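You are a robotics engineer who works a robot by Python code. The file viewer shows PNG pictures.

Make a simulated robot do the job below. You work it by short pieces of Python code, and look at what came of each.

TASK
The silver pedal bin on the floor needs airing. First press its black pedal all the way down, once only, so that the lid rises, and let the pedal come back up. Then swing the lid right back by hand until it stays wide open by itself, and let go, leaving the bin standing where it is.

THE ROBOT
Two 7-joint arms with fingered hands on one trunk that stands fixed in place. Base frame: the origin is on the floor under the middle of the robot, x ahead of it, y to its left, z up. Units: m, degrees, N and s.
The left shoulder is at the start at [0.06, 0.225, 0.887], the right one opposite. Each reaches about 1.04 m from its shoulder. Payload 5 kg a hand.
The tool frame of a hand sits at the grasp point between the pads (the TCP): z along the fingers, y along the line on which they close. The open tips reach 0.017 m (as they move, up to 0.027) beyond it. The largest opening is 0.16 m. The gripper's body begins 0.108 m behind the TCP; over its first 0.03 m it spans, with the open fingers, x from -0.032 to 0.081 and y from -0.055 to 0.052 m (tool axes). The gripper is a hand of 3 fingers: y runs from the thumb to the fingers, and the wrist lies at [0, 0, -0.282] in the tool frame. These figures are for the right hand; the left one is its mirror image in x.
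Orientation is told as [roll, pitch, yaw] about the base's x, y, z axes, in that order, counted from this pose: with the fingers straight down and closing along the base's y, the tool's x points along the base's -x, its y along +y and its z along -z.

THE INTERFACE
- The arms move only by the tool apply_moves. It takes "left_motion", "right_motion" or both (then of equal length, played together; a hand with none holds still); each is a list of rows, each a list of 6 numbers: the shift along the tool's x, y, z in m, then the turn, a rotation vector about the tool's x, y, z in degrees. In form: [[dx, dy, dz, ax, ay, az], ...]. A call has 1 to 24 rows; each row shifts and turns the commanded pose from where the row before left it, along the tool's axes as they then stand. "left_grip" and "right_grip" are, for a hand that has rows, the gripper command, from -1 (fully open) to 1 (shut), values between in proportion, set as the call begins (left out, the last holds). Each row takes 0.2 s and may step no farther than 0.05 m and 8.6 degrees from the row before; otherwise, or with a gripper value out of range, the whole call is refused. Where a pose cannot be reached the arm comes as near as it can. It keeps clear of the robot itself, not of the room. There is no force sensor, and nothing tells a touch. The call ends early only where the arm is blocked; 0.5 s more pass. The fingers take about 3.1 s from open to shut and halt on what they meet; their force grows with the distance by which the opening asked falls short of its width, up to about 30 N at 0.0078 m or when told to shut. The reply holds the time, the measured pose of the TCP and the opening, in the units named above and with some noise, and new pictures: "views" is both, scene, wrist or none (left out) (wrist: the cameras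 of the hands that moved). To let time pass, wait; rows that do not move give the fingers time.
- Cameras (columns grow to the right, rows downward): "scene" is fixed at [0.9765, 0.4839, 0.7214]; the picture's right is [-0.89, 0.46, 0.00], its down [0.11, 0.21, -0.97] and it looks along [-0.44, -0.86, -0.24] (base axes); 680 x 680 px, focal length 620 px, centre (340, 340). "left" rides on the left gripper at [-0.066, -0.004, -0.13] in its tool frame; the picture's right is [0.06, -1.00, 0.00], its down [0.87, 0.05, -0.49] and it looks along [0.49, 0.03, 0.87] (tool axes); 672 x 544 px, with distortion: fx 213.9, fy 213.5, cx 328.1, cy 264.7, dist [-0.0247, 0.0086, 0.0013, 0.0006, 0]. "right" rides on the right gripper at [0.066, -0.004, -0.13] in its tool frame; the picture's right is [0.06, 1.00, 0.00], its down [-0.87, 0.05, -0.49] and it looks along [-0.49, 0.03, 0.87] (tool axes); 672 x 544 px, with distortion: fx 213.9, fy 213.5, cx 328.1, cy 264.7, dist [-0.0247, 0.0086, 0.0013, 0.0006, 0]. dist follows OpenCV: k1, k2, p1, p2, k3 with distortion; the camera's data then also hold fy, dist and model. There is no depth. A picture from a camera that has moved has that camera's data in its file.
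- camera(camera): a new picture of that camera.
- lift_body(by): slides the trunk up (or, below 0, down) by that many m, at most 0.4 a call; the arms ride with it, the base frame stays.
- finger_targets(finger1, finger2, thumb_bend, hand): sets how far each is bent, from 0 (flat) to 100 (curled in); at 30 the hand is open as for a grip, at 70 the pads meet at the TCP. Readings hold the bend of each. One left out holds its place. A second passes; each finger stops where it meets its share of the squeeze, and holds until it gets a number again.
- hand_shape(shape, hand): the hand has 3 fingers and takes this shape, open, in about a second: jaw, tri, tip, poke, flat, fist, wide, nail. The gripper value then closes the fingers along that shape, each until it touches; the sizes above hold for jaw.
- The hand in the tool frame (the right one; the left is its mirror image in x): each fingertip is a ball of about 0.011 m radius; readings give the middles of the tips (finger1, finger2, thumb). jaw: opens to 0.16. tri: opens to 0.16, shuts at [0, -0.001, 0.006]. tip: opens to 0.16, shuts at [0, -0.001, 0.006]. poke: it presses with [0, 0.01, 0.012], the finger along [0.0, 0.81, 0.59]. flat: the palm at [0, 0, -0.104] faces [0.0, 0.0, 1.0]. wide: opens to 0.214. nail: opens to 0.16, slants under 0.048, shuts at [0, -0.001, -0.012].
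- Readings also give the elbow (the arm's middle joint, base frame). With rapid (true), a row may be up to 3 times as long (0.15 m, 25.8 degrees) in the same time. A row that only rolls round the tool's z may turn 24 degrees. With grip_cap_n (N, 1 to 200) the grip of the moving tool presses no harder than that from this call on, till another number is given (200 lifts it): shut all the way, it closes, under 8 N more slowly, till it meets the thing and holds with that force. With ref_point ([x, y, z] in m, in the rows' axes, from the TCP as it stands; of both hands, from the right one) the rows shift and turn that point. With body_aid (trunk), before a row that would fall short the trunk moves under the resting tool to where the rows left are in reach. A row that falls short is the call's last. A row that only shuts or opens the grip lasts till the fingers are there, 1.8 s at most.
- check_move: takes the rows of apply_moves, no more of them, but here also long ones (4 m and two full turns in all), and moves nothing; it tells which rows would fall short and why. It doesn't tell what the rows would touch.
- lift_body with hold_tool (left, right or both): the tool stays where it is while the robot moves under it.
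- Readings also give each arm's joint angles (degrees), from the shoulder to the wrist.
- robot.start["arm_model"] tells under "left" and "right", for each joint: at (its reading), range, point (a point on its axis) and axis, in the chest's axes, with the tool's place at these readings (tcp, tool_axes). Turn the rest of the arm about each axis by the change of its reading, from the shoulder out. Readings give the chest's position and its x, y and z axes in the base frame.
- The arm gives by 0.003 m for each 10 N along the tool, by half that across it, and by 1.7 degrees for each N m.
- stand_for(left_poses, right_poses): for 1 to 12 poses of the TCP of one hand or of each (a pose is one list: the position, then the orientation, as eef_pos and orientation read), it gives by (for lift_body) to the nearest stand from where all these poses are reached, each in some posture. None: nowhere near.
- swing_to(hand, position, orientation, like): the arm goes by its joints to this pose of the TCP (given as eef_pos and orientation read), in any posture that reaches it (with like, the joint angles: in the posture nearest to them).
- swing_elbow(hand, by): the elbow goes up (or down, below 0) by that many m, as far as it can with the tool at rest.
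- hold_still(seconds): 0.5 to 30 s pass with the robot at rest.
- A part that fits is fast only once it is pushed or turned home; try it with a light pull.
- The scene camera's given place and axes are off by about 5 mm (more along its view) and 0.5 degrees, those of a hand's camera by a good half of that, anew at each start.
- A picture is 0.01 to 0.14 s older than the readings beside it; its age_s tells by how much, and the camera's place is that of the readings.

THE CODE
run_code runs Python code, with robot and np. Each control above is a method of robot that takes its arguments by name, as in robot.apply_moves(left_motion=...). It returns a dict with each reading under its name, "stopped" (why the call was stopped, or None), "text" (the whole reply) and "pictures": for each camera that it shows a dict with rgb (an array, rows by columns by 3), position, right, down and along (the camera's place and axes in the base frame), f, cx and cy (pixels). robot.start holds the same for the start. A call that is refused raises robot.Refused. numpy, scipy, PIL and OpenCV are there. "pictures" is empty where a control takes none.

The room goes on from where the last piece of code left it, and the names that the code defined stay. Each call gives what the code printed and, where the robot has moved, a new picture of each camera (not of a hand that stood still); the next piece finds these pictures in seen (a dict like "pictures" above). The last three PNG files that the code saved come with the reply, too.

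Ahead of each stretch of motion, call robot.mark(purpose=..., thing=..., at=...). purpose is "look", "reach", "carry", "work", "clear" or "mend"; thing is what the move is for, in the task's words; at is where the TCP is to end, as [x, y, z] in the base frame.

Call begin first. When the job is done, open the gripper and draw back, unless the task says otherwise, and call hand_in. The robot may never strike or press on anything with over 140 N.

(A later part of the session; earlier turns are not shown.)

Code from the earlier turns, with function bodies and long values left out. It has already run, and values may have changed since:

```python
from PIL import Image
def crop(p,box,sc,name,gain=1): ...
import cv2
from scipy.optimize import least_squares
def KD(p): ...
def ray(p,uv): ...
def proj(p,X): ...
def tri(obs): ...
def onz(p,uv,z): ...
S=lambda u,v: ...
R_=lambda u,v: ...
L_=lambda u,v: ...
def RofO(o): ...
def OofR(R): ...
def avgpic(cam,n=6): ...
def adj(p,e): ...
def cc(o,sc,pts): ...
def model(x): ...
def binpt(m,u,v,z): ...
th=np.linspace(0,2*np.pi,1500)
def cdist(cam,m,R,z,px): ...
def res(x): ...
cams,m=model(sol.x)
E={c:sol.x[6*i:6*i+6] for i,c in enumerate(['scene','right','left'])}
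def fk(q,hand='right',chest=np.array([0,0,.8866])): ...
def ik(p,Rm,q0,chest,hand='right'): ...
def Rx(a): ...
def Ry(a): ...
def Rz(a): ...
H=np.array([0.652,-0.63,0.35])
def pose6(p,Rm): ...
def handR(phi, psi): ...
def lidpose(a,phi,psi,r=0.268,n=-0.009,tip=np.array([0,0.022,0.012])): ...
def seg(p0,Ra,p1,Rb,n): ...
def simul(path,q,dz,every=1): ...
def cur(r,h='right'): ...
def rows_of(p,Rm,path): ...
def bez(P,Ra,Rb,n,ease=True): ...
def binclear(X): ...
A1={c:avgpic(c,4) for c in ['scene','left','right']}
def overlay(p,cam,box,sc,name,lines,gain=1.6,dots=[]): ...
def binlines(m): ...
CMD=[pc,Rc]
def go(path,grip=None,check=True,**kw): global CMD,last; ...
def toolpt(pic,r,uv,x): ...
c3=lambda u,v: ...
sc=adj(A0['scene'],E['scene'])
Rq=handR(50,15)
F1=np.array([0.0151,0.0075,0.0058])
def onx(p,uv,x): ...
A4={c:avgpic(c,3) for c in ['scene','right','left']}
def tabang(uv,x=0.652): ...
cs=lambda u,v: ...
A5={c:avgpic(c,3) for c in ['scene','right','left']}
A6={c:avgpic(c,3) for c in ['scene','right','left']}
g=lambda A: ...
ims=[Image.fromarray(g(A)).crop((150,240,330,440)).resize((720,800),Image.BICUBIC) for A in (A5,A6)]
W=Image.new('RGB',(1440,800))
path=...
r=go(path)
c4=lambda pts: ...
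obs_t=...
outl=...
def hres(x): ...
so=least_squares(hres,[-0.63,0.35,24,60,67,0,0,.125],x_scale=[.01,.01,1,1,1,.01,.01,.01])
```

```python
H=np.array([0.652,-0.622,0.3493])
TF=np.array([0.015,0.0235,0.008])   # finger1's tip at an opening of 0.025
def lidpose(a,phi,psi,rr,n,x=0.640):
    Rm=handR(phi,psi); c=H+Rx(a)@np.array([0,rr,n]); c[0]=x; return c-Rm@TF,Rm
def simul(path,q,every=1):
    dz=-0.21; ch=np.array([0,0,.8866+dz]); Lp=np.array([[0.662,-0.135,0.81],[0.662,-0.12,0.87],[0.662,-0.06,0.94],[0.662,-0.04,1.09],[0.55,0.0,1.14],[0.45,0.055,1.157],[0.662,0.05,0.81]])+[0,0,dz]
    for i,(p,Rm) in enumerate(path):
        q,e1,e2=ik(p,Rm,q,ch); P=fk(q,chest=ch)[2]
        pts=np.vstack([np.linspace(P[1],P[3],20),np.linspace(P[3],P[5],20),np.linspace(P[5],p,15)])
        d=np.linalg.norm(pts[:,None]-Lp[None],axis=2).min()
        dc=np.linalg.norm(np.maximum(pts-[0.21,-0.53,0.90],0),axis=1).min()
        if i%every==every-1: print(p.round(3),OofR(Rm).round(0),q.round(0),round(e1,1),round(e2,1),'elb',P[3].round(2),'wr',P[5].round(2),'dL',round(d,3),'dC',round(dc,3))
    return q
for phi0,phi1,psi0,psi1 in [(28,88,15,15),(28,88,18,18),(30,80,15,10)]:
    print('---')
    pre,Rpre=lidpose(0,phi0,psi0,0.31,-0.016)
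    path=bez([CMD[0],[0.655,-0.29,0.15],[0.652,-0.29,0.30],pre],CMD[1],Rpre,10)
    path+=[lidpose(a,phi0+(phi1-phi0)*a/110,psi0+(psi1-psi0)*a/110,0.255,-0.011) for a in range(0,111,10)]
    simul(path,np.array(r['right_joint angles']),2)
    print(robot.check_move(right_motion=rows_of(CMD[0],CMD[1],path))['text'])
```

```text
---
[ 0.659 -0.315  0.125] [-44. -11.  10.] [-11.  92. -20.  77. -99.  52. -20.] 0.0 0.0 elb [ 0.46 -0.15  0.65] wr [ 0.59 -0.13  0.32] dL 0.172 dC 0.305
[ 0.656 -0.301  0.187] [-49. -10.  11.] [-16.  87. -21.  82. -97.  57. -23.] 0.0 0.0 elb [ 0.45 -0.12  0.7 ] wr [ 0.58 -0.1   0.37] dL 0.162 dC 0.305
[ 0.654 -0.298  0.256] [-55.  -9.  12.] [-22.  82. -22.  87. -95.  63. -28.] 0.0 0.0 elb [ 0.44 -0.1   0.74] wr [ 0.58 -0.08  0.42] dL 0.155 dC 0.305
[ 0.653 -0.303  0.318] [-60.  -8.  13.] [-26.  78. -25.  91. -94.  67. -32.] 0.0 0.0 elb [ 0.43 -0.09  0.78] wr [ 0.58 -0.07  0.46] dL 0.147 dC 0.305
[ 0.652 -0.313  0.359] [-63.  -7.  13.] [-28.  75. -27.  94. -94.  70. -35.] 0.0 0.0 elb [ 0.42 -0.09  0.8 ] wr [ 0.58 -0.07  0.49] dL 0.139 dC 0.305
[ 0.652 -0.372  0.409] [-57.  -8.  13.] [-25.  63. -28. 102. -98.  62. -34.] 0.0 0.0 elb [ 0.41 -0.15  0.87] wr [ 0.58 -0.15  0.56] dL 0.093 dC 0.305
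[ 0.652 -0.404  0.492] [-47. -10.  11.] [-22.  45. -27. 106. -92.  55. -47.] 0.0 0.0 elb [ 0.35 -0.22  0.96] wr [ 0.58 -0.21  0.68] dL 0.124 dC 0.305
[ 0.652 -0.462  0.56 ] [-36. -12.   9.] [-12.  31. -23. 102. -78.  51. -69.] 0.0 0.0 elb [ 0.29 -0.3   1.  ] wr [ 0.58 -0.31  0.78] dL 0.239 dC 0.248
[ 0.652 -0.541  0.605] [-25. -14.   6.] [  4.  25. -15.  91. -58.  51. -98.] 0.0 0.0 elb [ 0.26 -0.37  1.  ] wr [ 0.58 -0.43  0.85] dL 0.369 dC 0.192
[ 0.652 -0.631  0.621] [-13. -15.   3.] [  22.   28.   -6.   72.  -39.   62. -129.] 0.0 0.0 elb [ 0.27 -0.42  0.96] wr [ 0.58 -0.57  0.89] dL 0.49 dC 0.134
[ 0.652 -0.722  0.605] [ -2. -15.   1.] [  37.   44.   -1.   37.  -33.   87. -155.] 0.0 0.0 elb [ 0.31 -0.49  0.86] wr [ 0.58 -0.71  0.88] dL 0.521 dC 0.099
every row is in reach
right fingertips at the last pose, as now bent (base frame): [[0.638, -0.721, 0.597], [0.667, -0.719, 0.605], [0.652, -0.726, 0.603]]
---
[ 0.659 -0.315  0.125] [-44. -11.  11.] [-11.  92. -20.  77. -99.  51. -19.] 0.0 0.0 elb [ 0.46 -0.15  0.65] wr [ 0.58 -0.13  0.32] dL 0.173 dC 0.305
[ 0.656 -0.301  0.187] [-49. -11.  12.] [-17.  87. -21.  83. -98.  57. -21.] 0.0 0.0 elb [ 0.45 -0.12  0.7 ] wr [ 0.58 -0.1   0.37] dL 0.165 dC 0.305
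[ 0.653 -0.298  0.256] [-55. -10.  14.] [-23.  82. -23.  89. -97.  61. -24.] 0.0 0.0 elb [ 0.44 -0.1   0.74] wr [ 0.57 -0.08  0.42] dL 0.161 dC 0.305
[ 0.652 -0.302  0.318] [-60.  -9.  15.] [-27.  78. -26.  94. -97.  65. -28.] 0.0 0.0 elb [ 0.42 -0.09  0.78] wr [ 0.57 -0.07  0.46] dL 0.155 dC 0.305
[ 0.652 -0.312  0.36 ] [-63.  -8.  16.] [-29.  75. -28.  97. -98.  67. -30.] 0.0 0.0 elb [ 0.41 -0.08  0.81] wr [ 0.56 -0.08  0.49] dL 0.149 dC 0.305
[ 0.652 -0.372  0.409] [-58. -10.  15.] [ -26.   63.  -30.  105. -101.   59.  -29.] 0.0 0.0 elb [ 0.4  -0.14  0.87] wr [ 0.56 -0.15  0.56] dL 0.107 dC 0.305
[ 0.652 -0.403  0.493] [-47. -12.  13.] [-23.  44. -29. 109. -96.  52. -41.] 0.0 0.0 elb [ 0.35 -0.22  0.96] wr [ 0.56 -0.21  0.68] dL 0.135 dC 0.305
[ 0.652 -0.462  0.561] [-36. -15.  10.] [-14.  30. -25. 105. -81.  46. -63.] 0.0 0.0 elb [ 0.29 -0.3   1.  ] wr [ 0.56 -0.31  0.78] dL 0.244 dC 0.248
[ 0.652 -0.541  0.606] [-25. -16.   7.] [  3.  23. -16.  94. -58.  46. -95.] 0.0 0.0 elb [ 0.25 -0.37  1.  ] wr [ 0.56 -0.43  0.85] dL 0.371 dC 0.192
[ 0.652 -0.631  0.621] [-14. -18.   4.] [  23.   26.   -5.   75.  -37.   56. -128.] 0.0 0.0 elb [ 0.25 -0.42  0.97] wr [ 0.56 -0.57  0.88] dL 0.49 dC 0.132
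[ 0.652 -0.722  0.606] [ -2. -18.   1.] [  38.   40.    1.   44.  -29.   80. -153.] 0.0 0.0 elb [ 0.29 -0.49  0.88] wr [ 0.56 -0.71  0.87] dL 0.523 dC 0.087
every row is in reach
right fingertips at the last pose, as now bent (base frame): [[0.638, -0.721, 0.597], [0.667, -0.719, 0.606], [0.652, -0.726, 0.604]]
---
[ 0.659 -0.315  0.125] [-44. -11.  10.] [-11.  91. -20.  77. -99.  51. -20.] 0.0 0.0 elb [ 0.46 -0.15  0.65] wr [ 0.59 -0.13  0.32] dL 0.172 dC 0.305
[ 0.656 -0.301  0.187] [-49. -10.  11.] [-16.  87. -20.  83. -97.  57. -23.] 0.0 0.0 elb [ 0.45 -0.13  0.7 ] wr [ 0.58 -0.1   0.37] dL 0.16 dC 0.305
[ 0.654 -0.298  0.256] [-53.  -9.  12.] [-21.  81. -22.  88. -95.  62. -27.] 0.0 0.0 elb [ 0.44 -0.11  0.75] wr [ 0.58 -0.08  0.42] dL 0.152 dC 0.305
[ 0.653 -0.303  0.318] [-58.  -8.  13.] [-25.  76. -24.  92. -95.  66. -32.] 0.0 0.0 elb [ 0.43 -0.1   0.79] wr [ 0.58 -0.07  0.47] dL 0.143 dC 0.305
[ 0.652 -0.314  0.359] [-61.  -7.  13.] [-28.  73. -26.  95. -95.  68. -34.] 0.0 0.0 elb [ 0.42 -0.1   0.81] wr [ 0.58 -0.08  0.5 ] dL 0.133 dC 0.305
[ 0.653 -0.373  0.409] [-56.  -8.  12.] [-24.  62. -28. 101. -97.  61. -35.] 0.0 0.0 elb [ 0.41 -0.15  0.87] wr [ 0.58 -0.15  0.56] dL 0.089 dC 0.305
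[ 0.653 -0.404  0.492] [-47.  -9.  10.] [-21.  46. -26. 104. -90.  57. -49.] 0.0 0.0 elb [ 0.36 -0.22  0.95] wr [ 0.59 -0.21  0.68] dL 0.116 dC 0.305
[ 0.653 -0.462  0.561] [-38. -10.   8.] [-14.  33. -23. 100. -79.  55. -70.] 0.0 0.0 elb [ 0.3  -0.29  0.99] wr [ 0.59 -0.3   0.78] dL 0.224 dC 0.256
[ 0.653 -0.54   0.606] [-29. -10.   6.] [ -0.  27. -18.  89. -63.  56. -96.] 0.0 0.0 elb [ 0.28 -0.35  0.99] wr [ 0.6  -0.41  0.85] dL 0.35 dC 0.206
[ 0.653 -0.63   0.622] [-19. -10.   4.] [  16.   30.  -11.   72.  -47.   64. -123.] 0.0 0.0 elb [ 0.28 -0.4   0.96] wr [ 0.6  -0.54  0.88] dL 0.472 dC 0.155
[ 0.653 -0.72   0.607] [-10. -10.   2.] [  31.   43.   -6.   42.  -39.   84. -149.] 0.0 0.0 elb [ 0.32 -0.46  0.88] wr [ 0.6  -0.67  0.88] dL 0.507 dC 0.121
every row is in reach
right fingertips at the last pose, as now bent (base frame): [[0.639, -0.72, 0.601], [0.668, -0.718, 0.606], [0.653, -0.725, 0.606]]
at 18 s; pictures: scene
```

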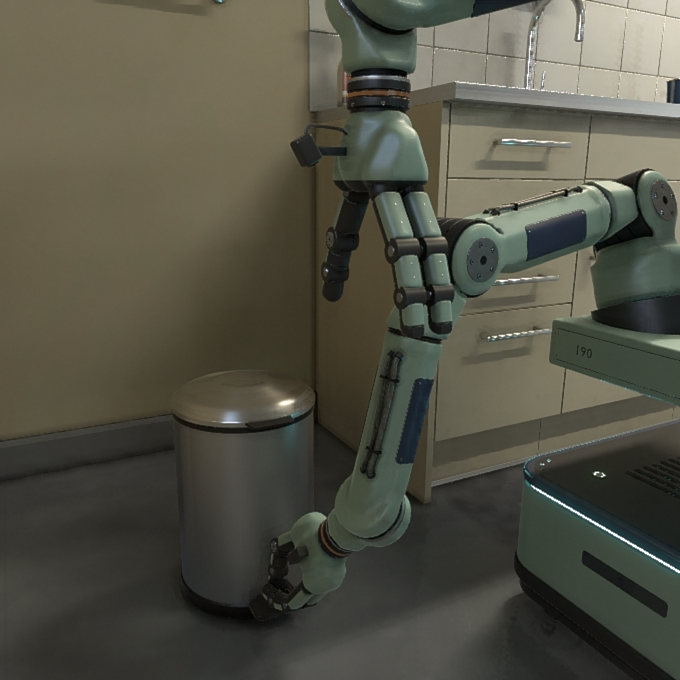

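```python
pre,Rpre=lidpose(0,28,15,0.305,-0.016)
N=13
path=bez([CMD[0],[0.655,-0.295,0.15],[0.652,-0.285,0.32],pre],CMD[1],Rpre,N)
u=np.arange(N+1)/N; e=np.diff(3*u**2-2*u**3)
lrows=[[0,float(0.12*k),0,0,0,0] for k in e]
for p_,R_2 in path: print(p_.round(3),binclear(p_+np.array([[0,-0.024,0.008],[0,-0.036,-0.013],[0,-0.064,-0.047],[0.015,0.0235,0.008]])@R_2.T).round(3))
print(robot.check_move(right_motion=rows_of(CMD[0],CMD[1],path),left_motion=lrows)['text'])
robot.mark(purpose='reach',thing='lid of the bin',at=[float(v) for v in pre])
r=go(path,grip=0.69,left_motion=lrows)
print(r['text'])
A7={c:avgpic(c,3) for c in ['scene','right','left']}
overlay(A7['scene'],'scene',(150,300,430,480),4,'c.png',binlines(m),gain=1.9)
overlay(A7['right'],'right',(130,60,530,340),3,'a.png',binlines(m),gain=2)
```

```text
[ 0.661 -0.327  0.099] [0.022 0.026 0.027 0.055]
[ 0.66  -0.32   0.115] [0.029 0.034 0.035 0.061]
[ 0.658 -0.314  0.135] [0.035 0.041 0.044 0.067]
[ 0.657 -0.308  0.158] [0.041 0.047 0.052 0.072]
[ 0.656 -0.304  0.183] [0.046 0.053 0.059 0.075]
[ 0.655 -0.301  0.209] [0.05  0.058 0.065 0.078]
[ 0.654 -0.299  0.236] [0.052 0.061 0.064 0.079]
[ 0.654 -0.298  0.262] [0.053 0.063 0.056 0.078]
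[ 0.653 -0.299  0.288] [0.053 0.052 0.058 0.077]
[ 0.653 -0.301  0.311] [0.041 0.044 0.066 0.073]
[ 0.652 -0.305  0.332] [0.03  0.043 0.077 0.068]
[ 0.652 -0.311  0.348] [0.026 0.047 0.081 0.053]
[ 0.652 -0.318  0.359] [0.027 0.05  0.083 0.041]
every row is in reach
left fingertips at the last pose, as now bent (base frame): [[0.678, 0.169, 0.599], [0.648, 0.169, 0.599], [0.663, -0.014, 0.6]]
right fingertips at the last pose, as now bent (base frame): [[0.639, -0.323, 0.356], [0.668, -0.316, 0.358], [0.653, -0.321, 0.364]]
t 21.4 stopped None pos [ 0.6546 -0.3159  0.3582] err [ 0.0022  0.0019 -0.0013] rot err [ 0.2  0.1 -0.2]
 tips [[0.6407, -0.3134, 0.3328], [0.6702, -0.3078, 0.337], [0.6554, -0.3319, 0.3778]] tool [[0.0159, 0.0236, 0.0059], [-0.0143, 0.0225, 0.0068], [0.0005, -0.0248, 0.0049]] w 0.0242 [64.0, 64.0, 64.0]
 q [-27.6, 74.5, -26.2, 93.7, -94.9, 70.0, -35.6] elbow [0.4187, -0.0915, 0.804] chest [0.001, -0.0001, 0.6768]
time_s: 21.4
left_eef_pos: [0.6631, 0.0782, 0.6036]
left_orientation: [0.0, 0.1, 0.0]
left_width: 0.1599
left_shape: jaw
left_bend: [30.0, 30.0, 30.0]
left_fingertips: [[-0.0157, 0.0913, 0.0058], [0.0144, 0.0912, 0.0055], [0.0004, -0.0921, 0.0046]]
left_joint angles: [-31.9, 45.1, -22.8, 72.6, -27.5, 82.9, 82.3]
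left_elbow: [0.3324, 0.1711, 0.9697]
right_eef_pos: [0.6546, -0.3159, 0.3582]
right_orientation: [-62.6, -6.9, 13.1]
right_width: 0.0242
right_shape: jaw
right_bend: [64.0, 64.0, 64.0]
right_fingertips: [[0.0159, 0.0236, 0.0059], [-0.0143, 0.0225, 0.0068], [0.0005, -0.0248, 0.0049]]
right_joint angles: [-27.6, 74.5, -26.2, 93.7, -94.9, 70.0, -35.6]
right_elbow: [0.4187, -0.0915, 0.804]
left joints allow a turn about the tool's z of: [270.0, -130.0]
right joints allow a turn about the tool's z of: [210.0, -130.0]
trunk travel left (down, up): [-0.065, 0.525]
chest position: [0.001, -0.0001, 0.6768]
chest axes: [[1.0, 0.0, -0.0002], [0.0, 1.0, 0.0], [0.0002, 0.0, 1.0]]
at 21 s; pictures: scene, right, left, c.png, a.png
```

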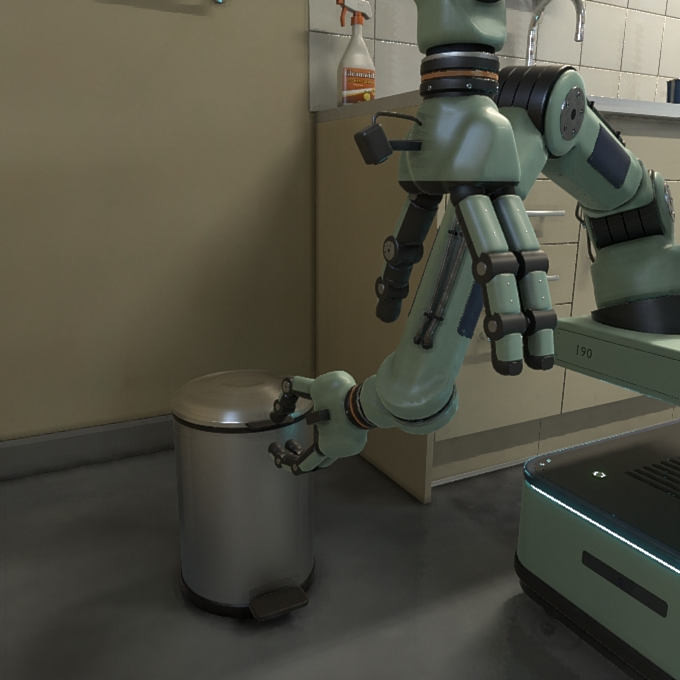

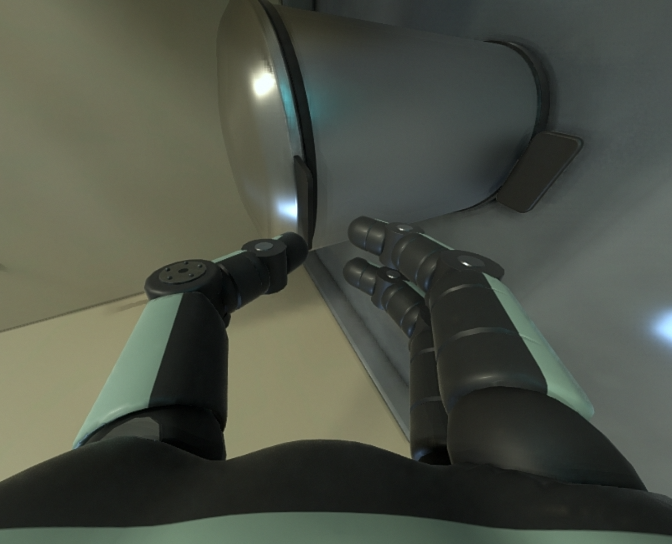

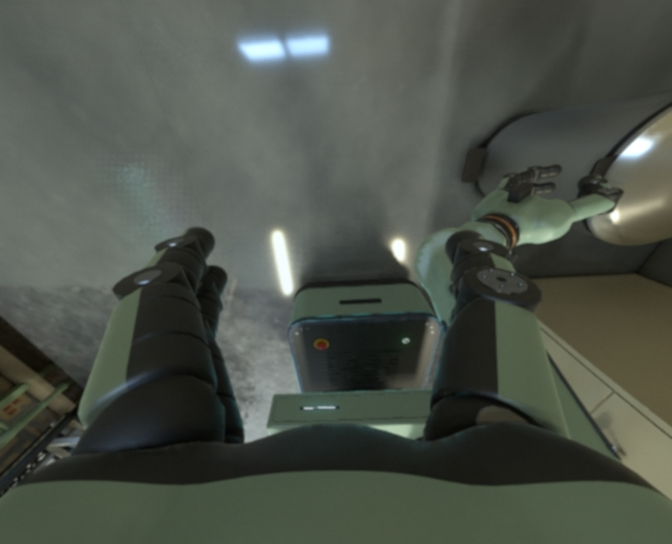

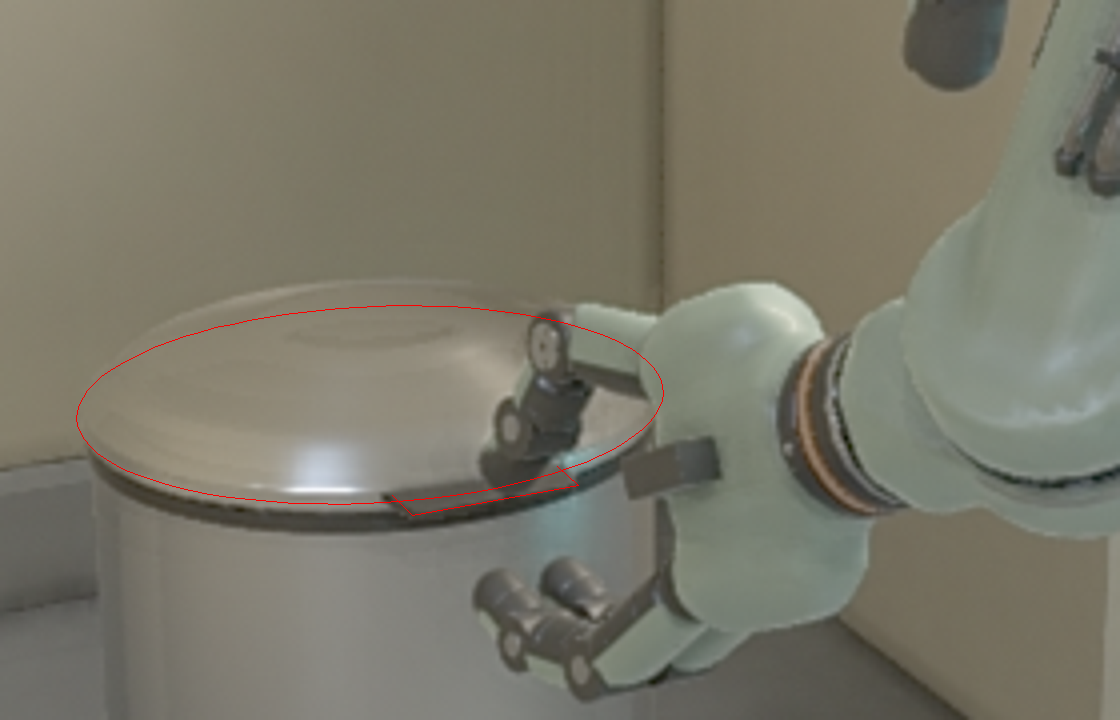

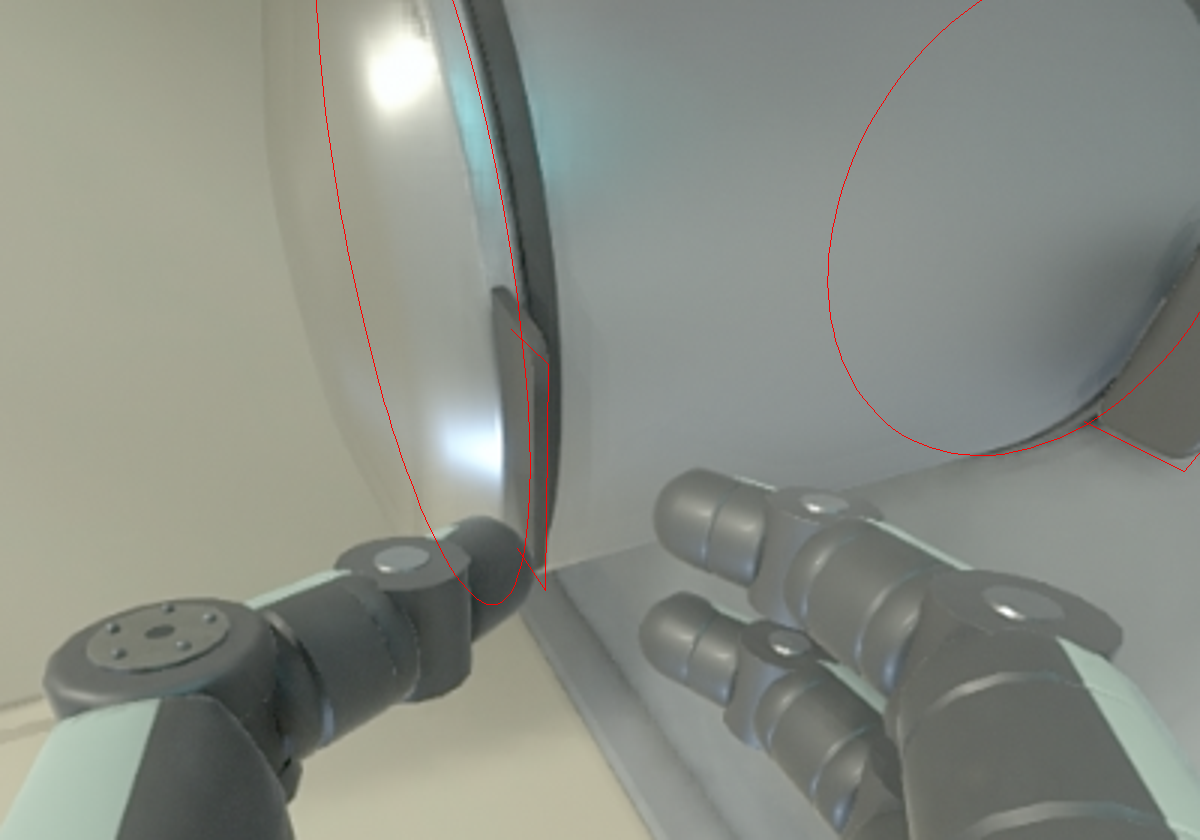

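```python
r7=adj(A7['right'],E['right']); r1=adj(A1['right'],E['right']); l1=adj(A1['left'],E['left'])
c7=lambda u,v:cc((130,60),3,[(u,v)])[0]
print(tri([(r7,c7(538,352)),(r1,cc((205,200),6,[(936,694)])[0]),(sc,cc((160,355),7,[(940,460)])[0]),(l1,cc((410,70),5,[(486,684)])[0])]))
print(tri([(r7,c7(538,572)),(r1,cc((205,200),6,[(908,850)])[0]),(sc,cc((160,355),7,[(650,520)])[0]),(l1,cc((410,70),5,[(556,472)])[0])]))
print(tri([(r7,c7(493,290)),(r1,cc((205,200),6,[(858,684)])[0]),(sc,cc((160,355),7,[(905,430)])[0])]))
overlay(A7['right'],'right',(270,140,350,270),9,'a.png',binlines(m),gain=2.2)
r=robot.hold_still(seconds=0.5); p,Rm=cur(r); print(p-CMD[0], p+np.array(r['right_fingertips'])@Rm.T)
```

```text
(array([ 0.6166, -0.3562,  0.3549]), [array([1.5, 2.8]), array([-0.3, -0.3]), array([ 0.3, -0.2]), array([0.4, 0.5])])
(array([ 0.6855, -0.3568,  0.3542]), [array([1.7, 3.7]), array([-0.6, -1.2]), array([ 0.4, -1. ]), array([1. , 0.3])])
(array([ 0.6127, -0.3818,  0.3549]), [array([2.7, 4.9]), array([-0.8, -0.8]), array([ 1.2, -1.6])])
[ 0.0021  0.0018 -0.0015] [[ 0.6406 -0.3135  0.3326]
 [ 0.6701 -0.308   0.3368]
 [ 0.6553 -0.332   0.3776]]
at 22 s; pictures: scene, a.png
```

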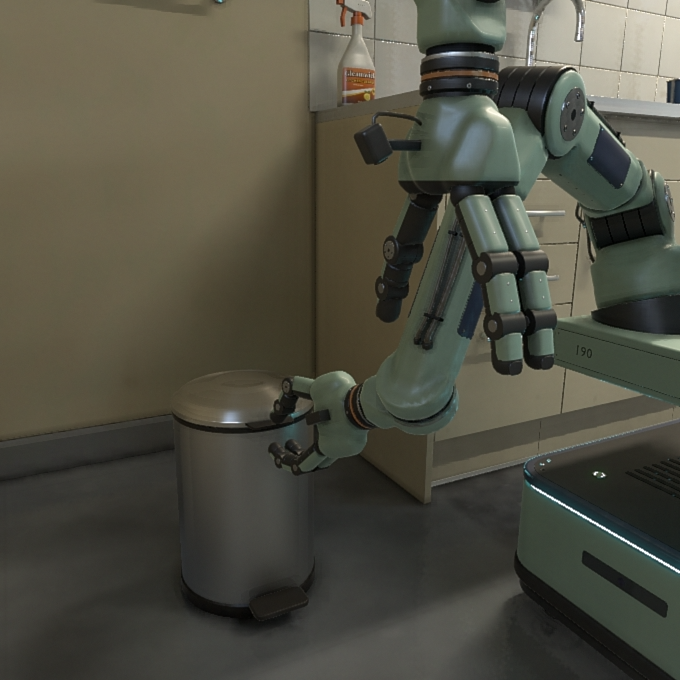

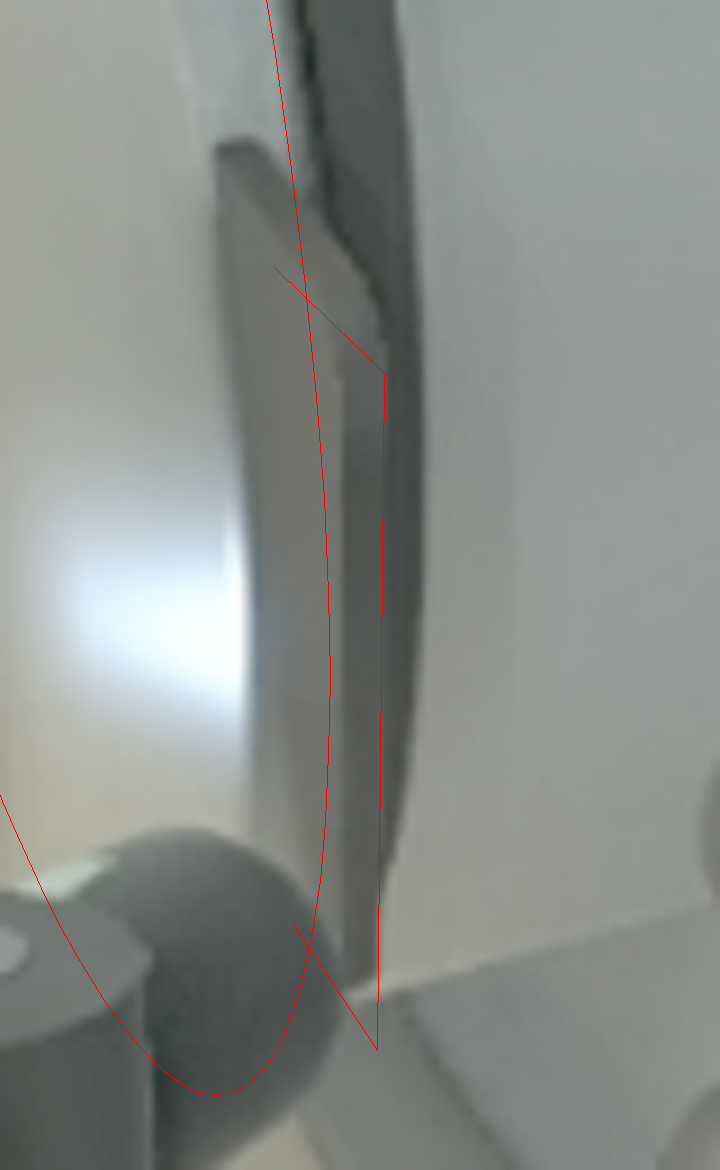

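```python
TF=np.array([0.0159,0.0236,0.0059]); OFF=np.array([0.002,0.0018,-0.0013])
def lp(a,rr=None,n=None):
    if rr is None: rr=np.interp(a,[0,5,30,70,100],[0.258,0.258,0.251,0.243,0.240])
    if n is None: n=np.interp(a,[0,30,60],[-0.009,-0.009,-0.0115])
    p_,R_2=lidpose(a,28+0.52*a,15-3*a/105,rr,n); return p_-OFF,R_2
path=[lp(0,rr,-0.015) for rr in [0.298,0.284,0.271,0.262,0.2585]]
robot.mark(purpose='reach',thing='lid of the bin',at=[float(v) for v in path[-1][0]])
r=go(path,views='wrist')
pic=r['pictures']['right']; overlay(pic,'right',(200,120,480,340),4,'a.png',binlines(m),gain=2)
p,Rm=cur(r); t1=p+Rm@np.array(r['right_fingertips'][0])
if r['stopped'] is None and abs(t1[1]+0.3635)<0.003:
    path=[lp(0,0.258,-0.011)]+[lp(a) for a in [0.7,2.2,4.5,7.5,11,15,19,23,27,31,35,39,42.5,45]]
    robot.mark(purpose='work',thing='lid of the bin',at=[float(v) for v in path[-1][0]])
    r=go(path)
    A8={c:avgpic(c,2) for c in ['scene','right']}
    crop(A8['scene'],(150,220,430,460),4,'c.png',1.9); crop(A8['right'],(200,120,480,340),4,'b.png',2)
```

```text
t 23.1 stopped None pos [ 0.6508 -0.3657  0.3598] err [-0.001   0.002  -0.0012] rot err [ 0.1  0.1 -0.2]
 tips [[0.6369, -0.3632, 0.3344], [0.6664, -0.3577, 0.3386], [0.6516, -0.3817, 0.3794]] tool [[0.0159, 0.0236, 0.0059], [-0.0143, 0.0225, 0.0068], [0.0005, -0.0248, 0.0049]] w 0.0242 [64.0, 64.0, 64.0]
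 q [-24.7, 72.7, -28.9, 96.7, -98.4, 65.7, -31.9] elbow [0.425, -0.1142, 0.8121] chest [0.001, -0.0001, 0.6768]
t 26.6 stopped None pos [ 0.6494 -0.451   0.539 ] err [-0.0026  0.0027 -0.0019] rot err [-0.2 -0.2  0. ]
 tips [[0.6354, -0.4385, 0.5168], [0.6658, -0.4356, 0.5243], [0.65, -0.4734, 0.5507]] tool [[0.0159, 0.0236, 0.0059], [-0.0154, 0.0213, 0.0057], [0.0005, -0.0248, 0.0049]] w 0.0238 [64.0, 64.0, 64.0]
 q [-15.9, 35.1, -25.3, 103.2, -82.6, 52.2, -61.9] elbow [0.3156, -0.2793, 0.9813] chest [0.001, -0.0001, 0.6768]
at 27 s; pictures: scene, right, a.png, c.png, b.png
```

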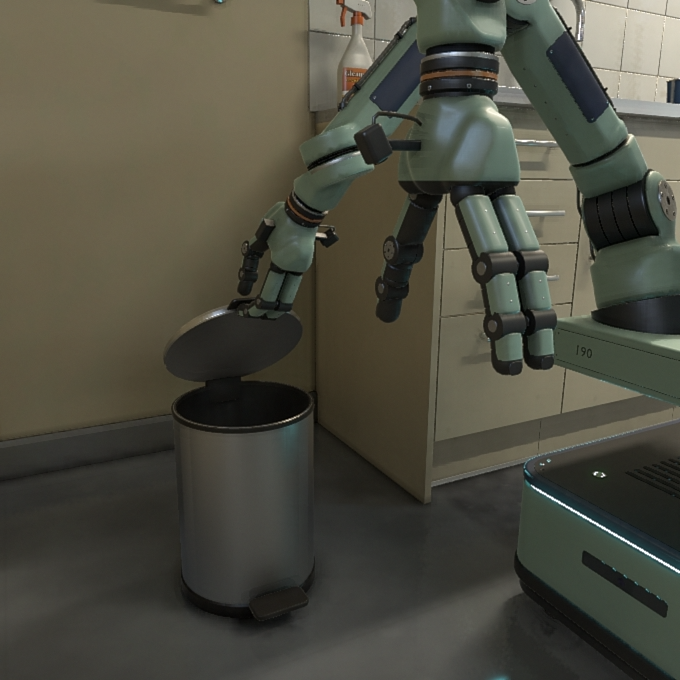

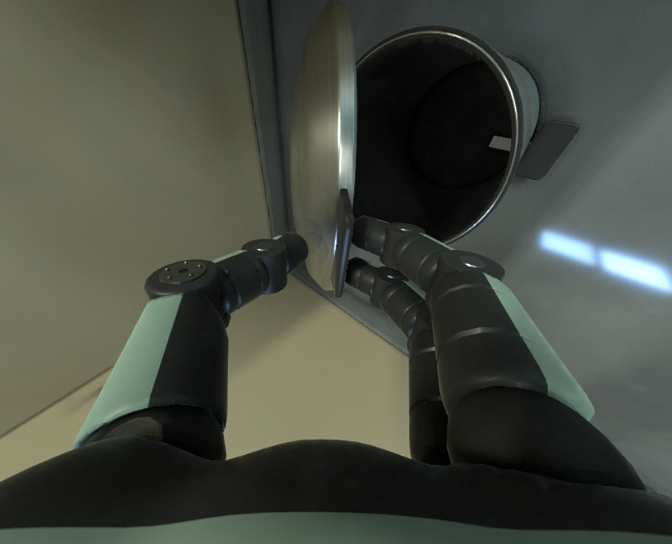

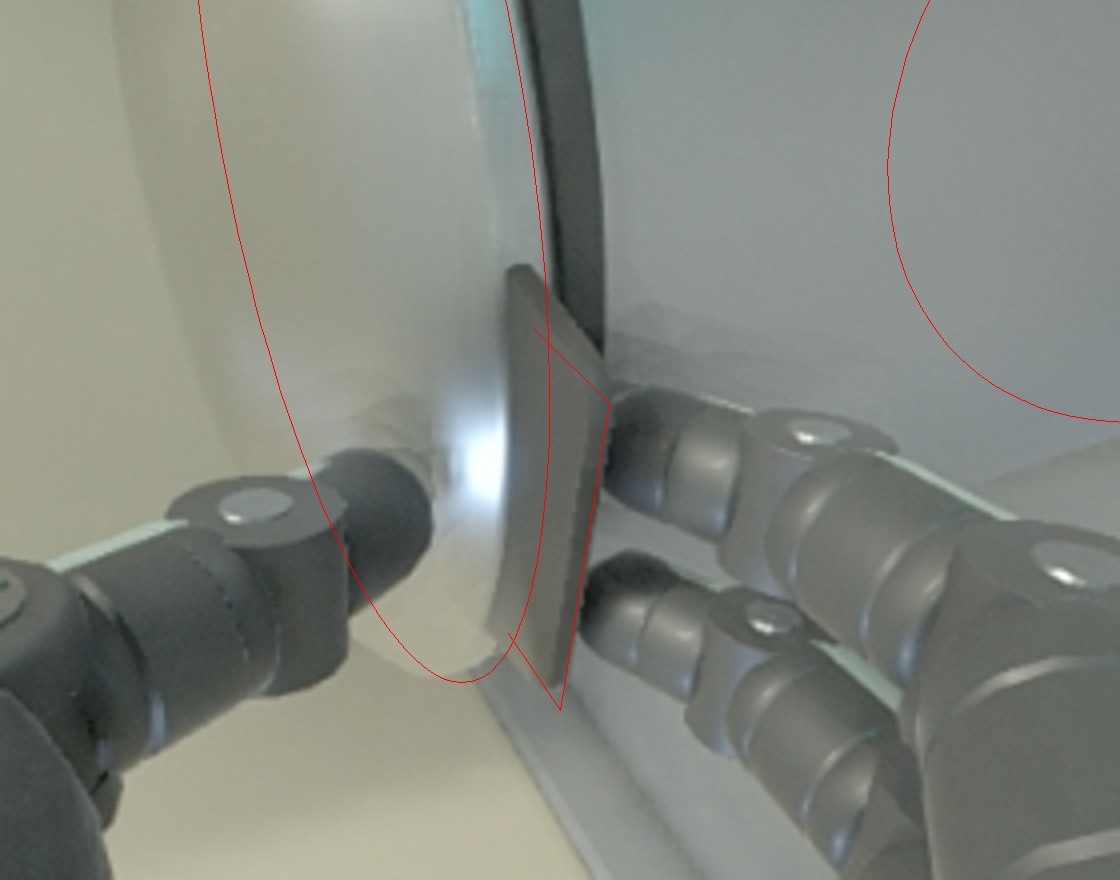

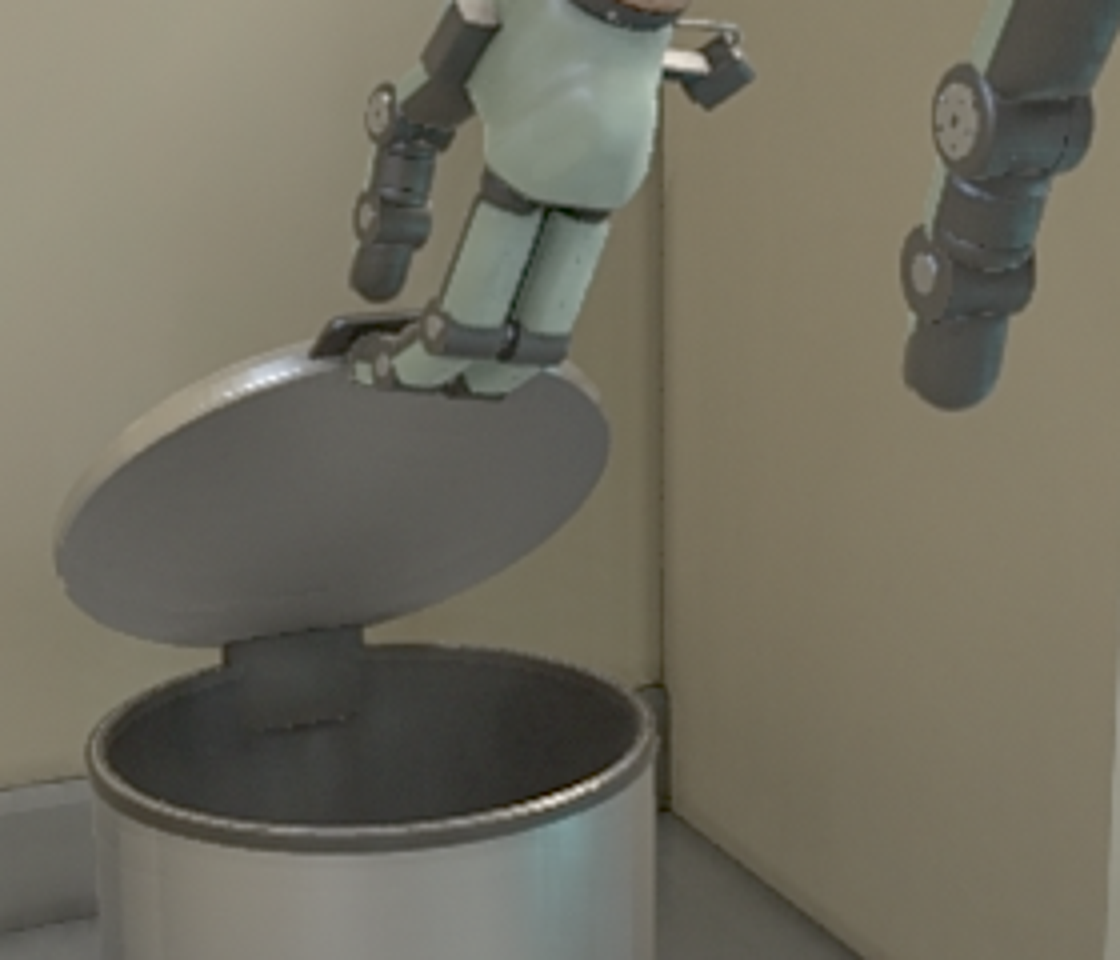

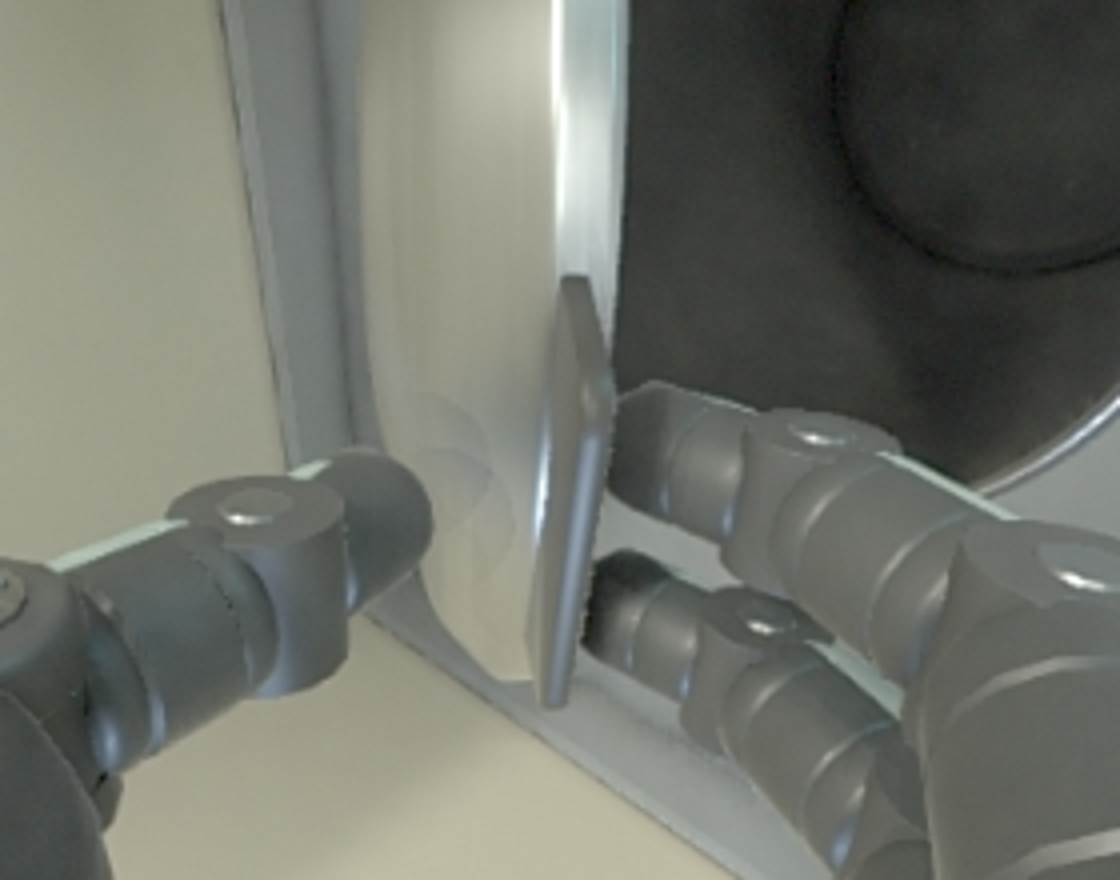

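```python
path=[lp(a) for a in [47.5,51,55,59,63,67,71,75,79,83,86.5,89.5,92,94]]
robot.mark(purpose='work',thing='lid of the bin',at=[float(v) for v in path[-1][0]])
r=go(path)
A9={c:avgpic(c,2) for c in ['scene','right']}
crop(A9['scene'],(120,190,400,450),4,'c.png',1.9); crop(A9['right'],(200,120,480,340),4,'b.png',2)
```

```text
t 29.9 stopped None pos [ 0.6525 -0.6485  0.6065] err [0.0002 0.0015 0.0008] rot err [ 0.1 -0.   0.1]
 tips [[0.6382, -0.6276, 0.5923], [0.6691, -0.6273, 0.5984], [0.6531, -0.6738, 0.6073]] tool [[0.0159, 0.0236, 0.0059], [-0.0156, 0.0225, 0.0066], [0.0005, -0.0248, 0.0049]] w 0.0246 [64.0, 64.0, 64.0]
 q [22.6, 31.6, -7.7, 66.9, -39.2, 65.3, -131.6] elbow [0.2821, -0.4293, 0.9434] chest [0.001, -0.0001, 0.6768]
at 30 s; pictures: scene, right, c.png, b.png
```

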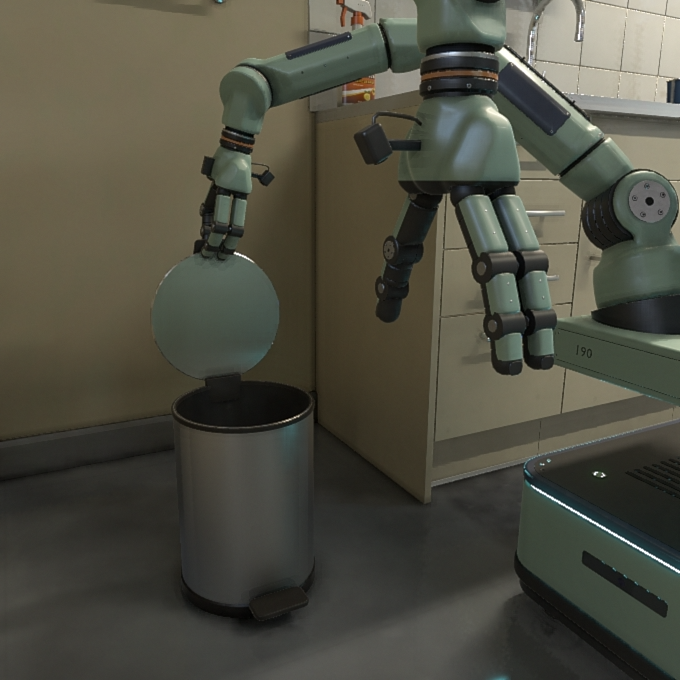

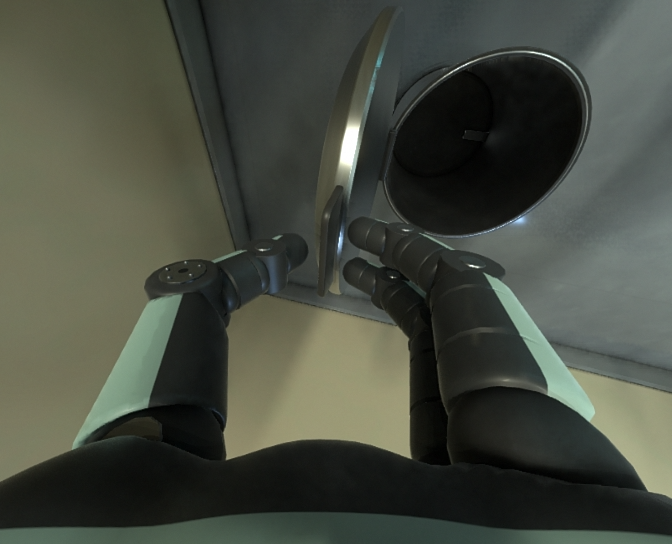

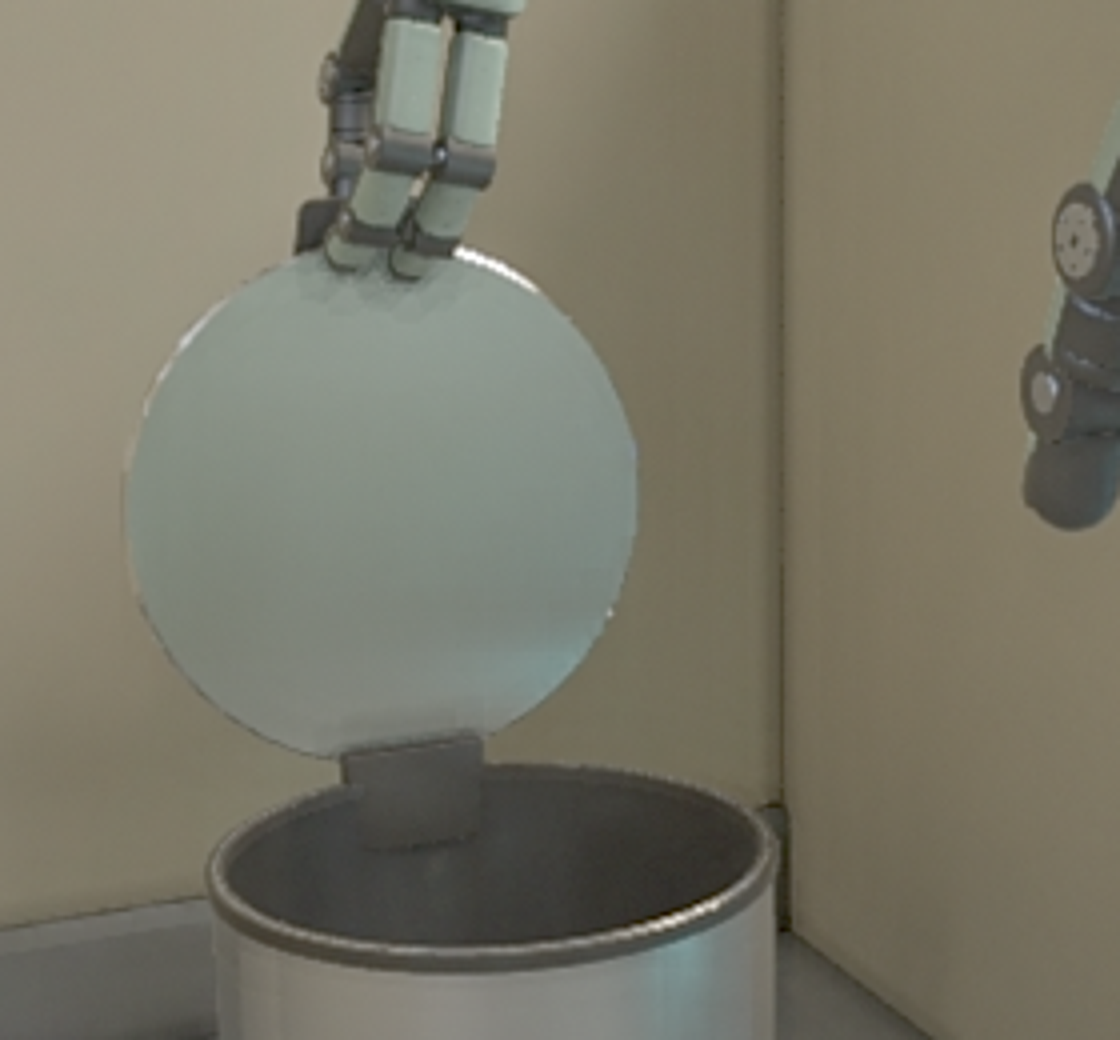

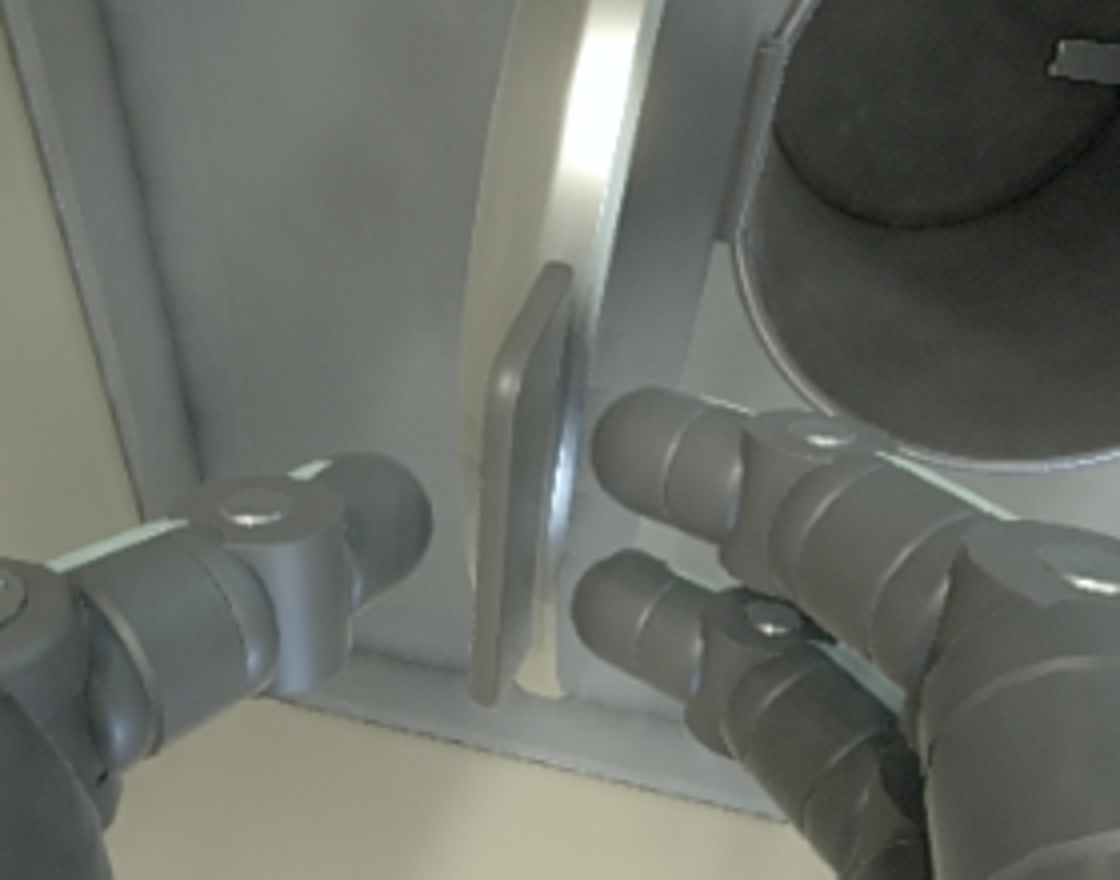

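```python
def lidlines(a):
    t=np.linspace(0,2*np.pi,120); out=[]
    for z in (m['Hl'],):
        out.append(np.stack([m['cx']+.1232*np.cos(t),m['cy']+.1232*np.sin(t),z+0*t],1))
    out.append(np.array([binpt(m,.036,.118,.3565),binpt(m,.035,.1425,.3565),binpt(m,-.035,.1425,.3565),binpt(m,-.036,.118,.3565)]))
    return [(L-H)@Rx(a).T+H for L in out]
def fitang(px,a0):
    def f(x):
        C=np.stack([m['cx']+.1232*np.cos(th),m['cy']+.1232*np.sin(th),m['Hl']+0*th],1); C=proj(sc,(C-H)@Rx(x[0]).T+H); out=[]
        for q in px:
            i=np.argmin(((C[:-1]-q)**2).sum(1)); t=C[i+1]-C[i]; t/=np.linalg.norm(t); d=q-C[i]; out.append(t[0]*d[1]-t[1]*d[0])
        return np.array(out)
    o=least_squares(f,[a0]); return o.x.round(1),o.fun.round(1)
print(fitang(cc((120,190),4,[(130,500),(160,392),(230,305),(540,297),(600,362),(636,450),(628,570),(560,682),(220,705),(150,615)]),94))
def lidframe(X,a): return ((np.atleast_2d(X)-H)@Rx(a)).round(4)
p,Rm=cur(r); tips=p+np.array(r['right_fingertips'])@Rm.T
print(lidframe(tips,94))
def tab_from_hand(pic,uv,rr=0.265):
    o,d=ray(adj(pic,E['right']),np.array(uv,float))
    from scipy.optimize import brentq
    t=brentq(lambda t:np.hypot(*((o+t*d-H)[1:]))-rr,0.05,0.25); X=o+t*d
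    return X.round(4),np.degrees(np.arctan2(X[2]-H[2],X[1]-H[1])).round(2)
ch=lambda u,v:cc((200,120),4,[(u,v)])[0]
print('closed',tab_from_hand(pic,ch(588,500))); print('45',tab_from_hand(A8['right'],ch(578,520))); print('94',tab_from_hand(A9['right'],ch(492,520)))
def rimshift(A,B,box=(170,405,320,440)):
    f=lambda P:cv2.GaussianBlur(P['scene']['rgb'].mean(2).astype(np.float32),(0,0),.7)[box[1]:box[3],box[0]:box[2]]
    a,b=f(A),f(B); W=np.eye(2,3,dtype=np.float32)
    return cv2.findTransformECC(a,b,W,cv2.MOTION_TRANSLATION)[1][:,2]
print(rimshift(A8,A9),rimshift(A5,A9))
B={c:avgpic(c,2) for c in ['scene','right']}
print(np.abs(B['right']['rgb']-A9['right']['rgb'])[180:300,300:360].mean())
overlay(B['right'],'right',(200,0,480,340),3,'b.png',lidlines(94),gain=2,dots=tips)
overlay(B['scene'],'scene',(120,190,400,450),4,'c.png',lidlines(94),gain=2,dots=tips)
```

```text
(array([93.3]), array([ 0.3,  0.6,  0.6,  0.8,  0.5, -0.1,  0.2,  0.7,  0.5, -0. ]))
[[-0.0138  0.2428 -0.0114]
 [ 0.0171  0.2489 -0.0121]
 [ 0.0011  0.261   0.0336]]
closed (array([ 0.636 , -0.357 ,  0.3536]), np.float64(0.94))
45 (array([ 0.6383, -0.4387,  0.5406]), np.float64(46.22))
94 (array([ 0.6431, -0.65  ,  0.6128]), np.float64(96.06))
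[ 0.0464 -0.0085] [-0.0429  0.0218]
5.8210648148148145
at 30 s; pictures: b.png, c.png
```

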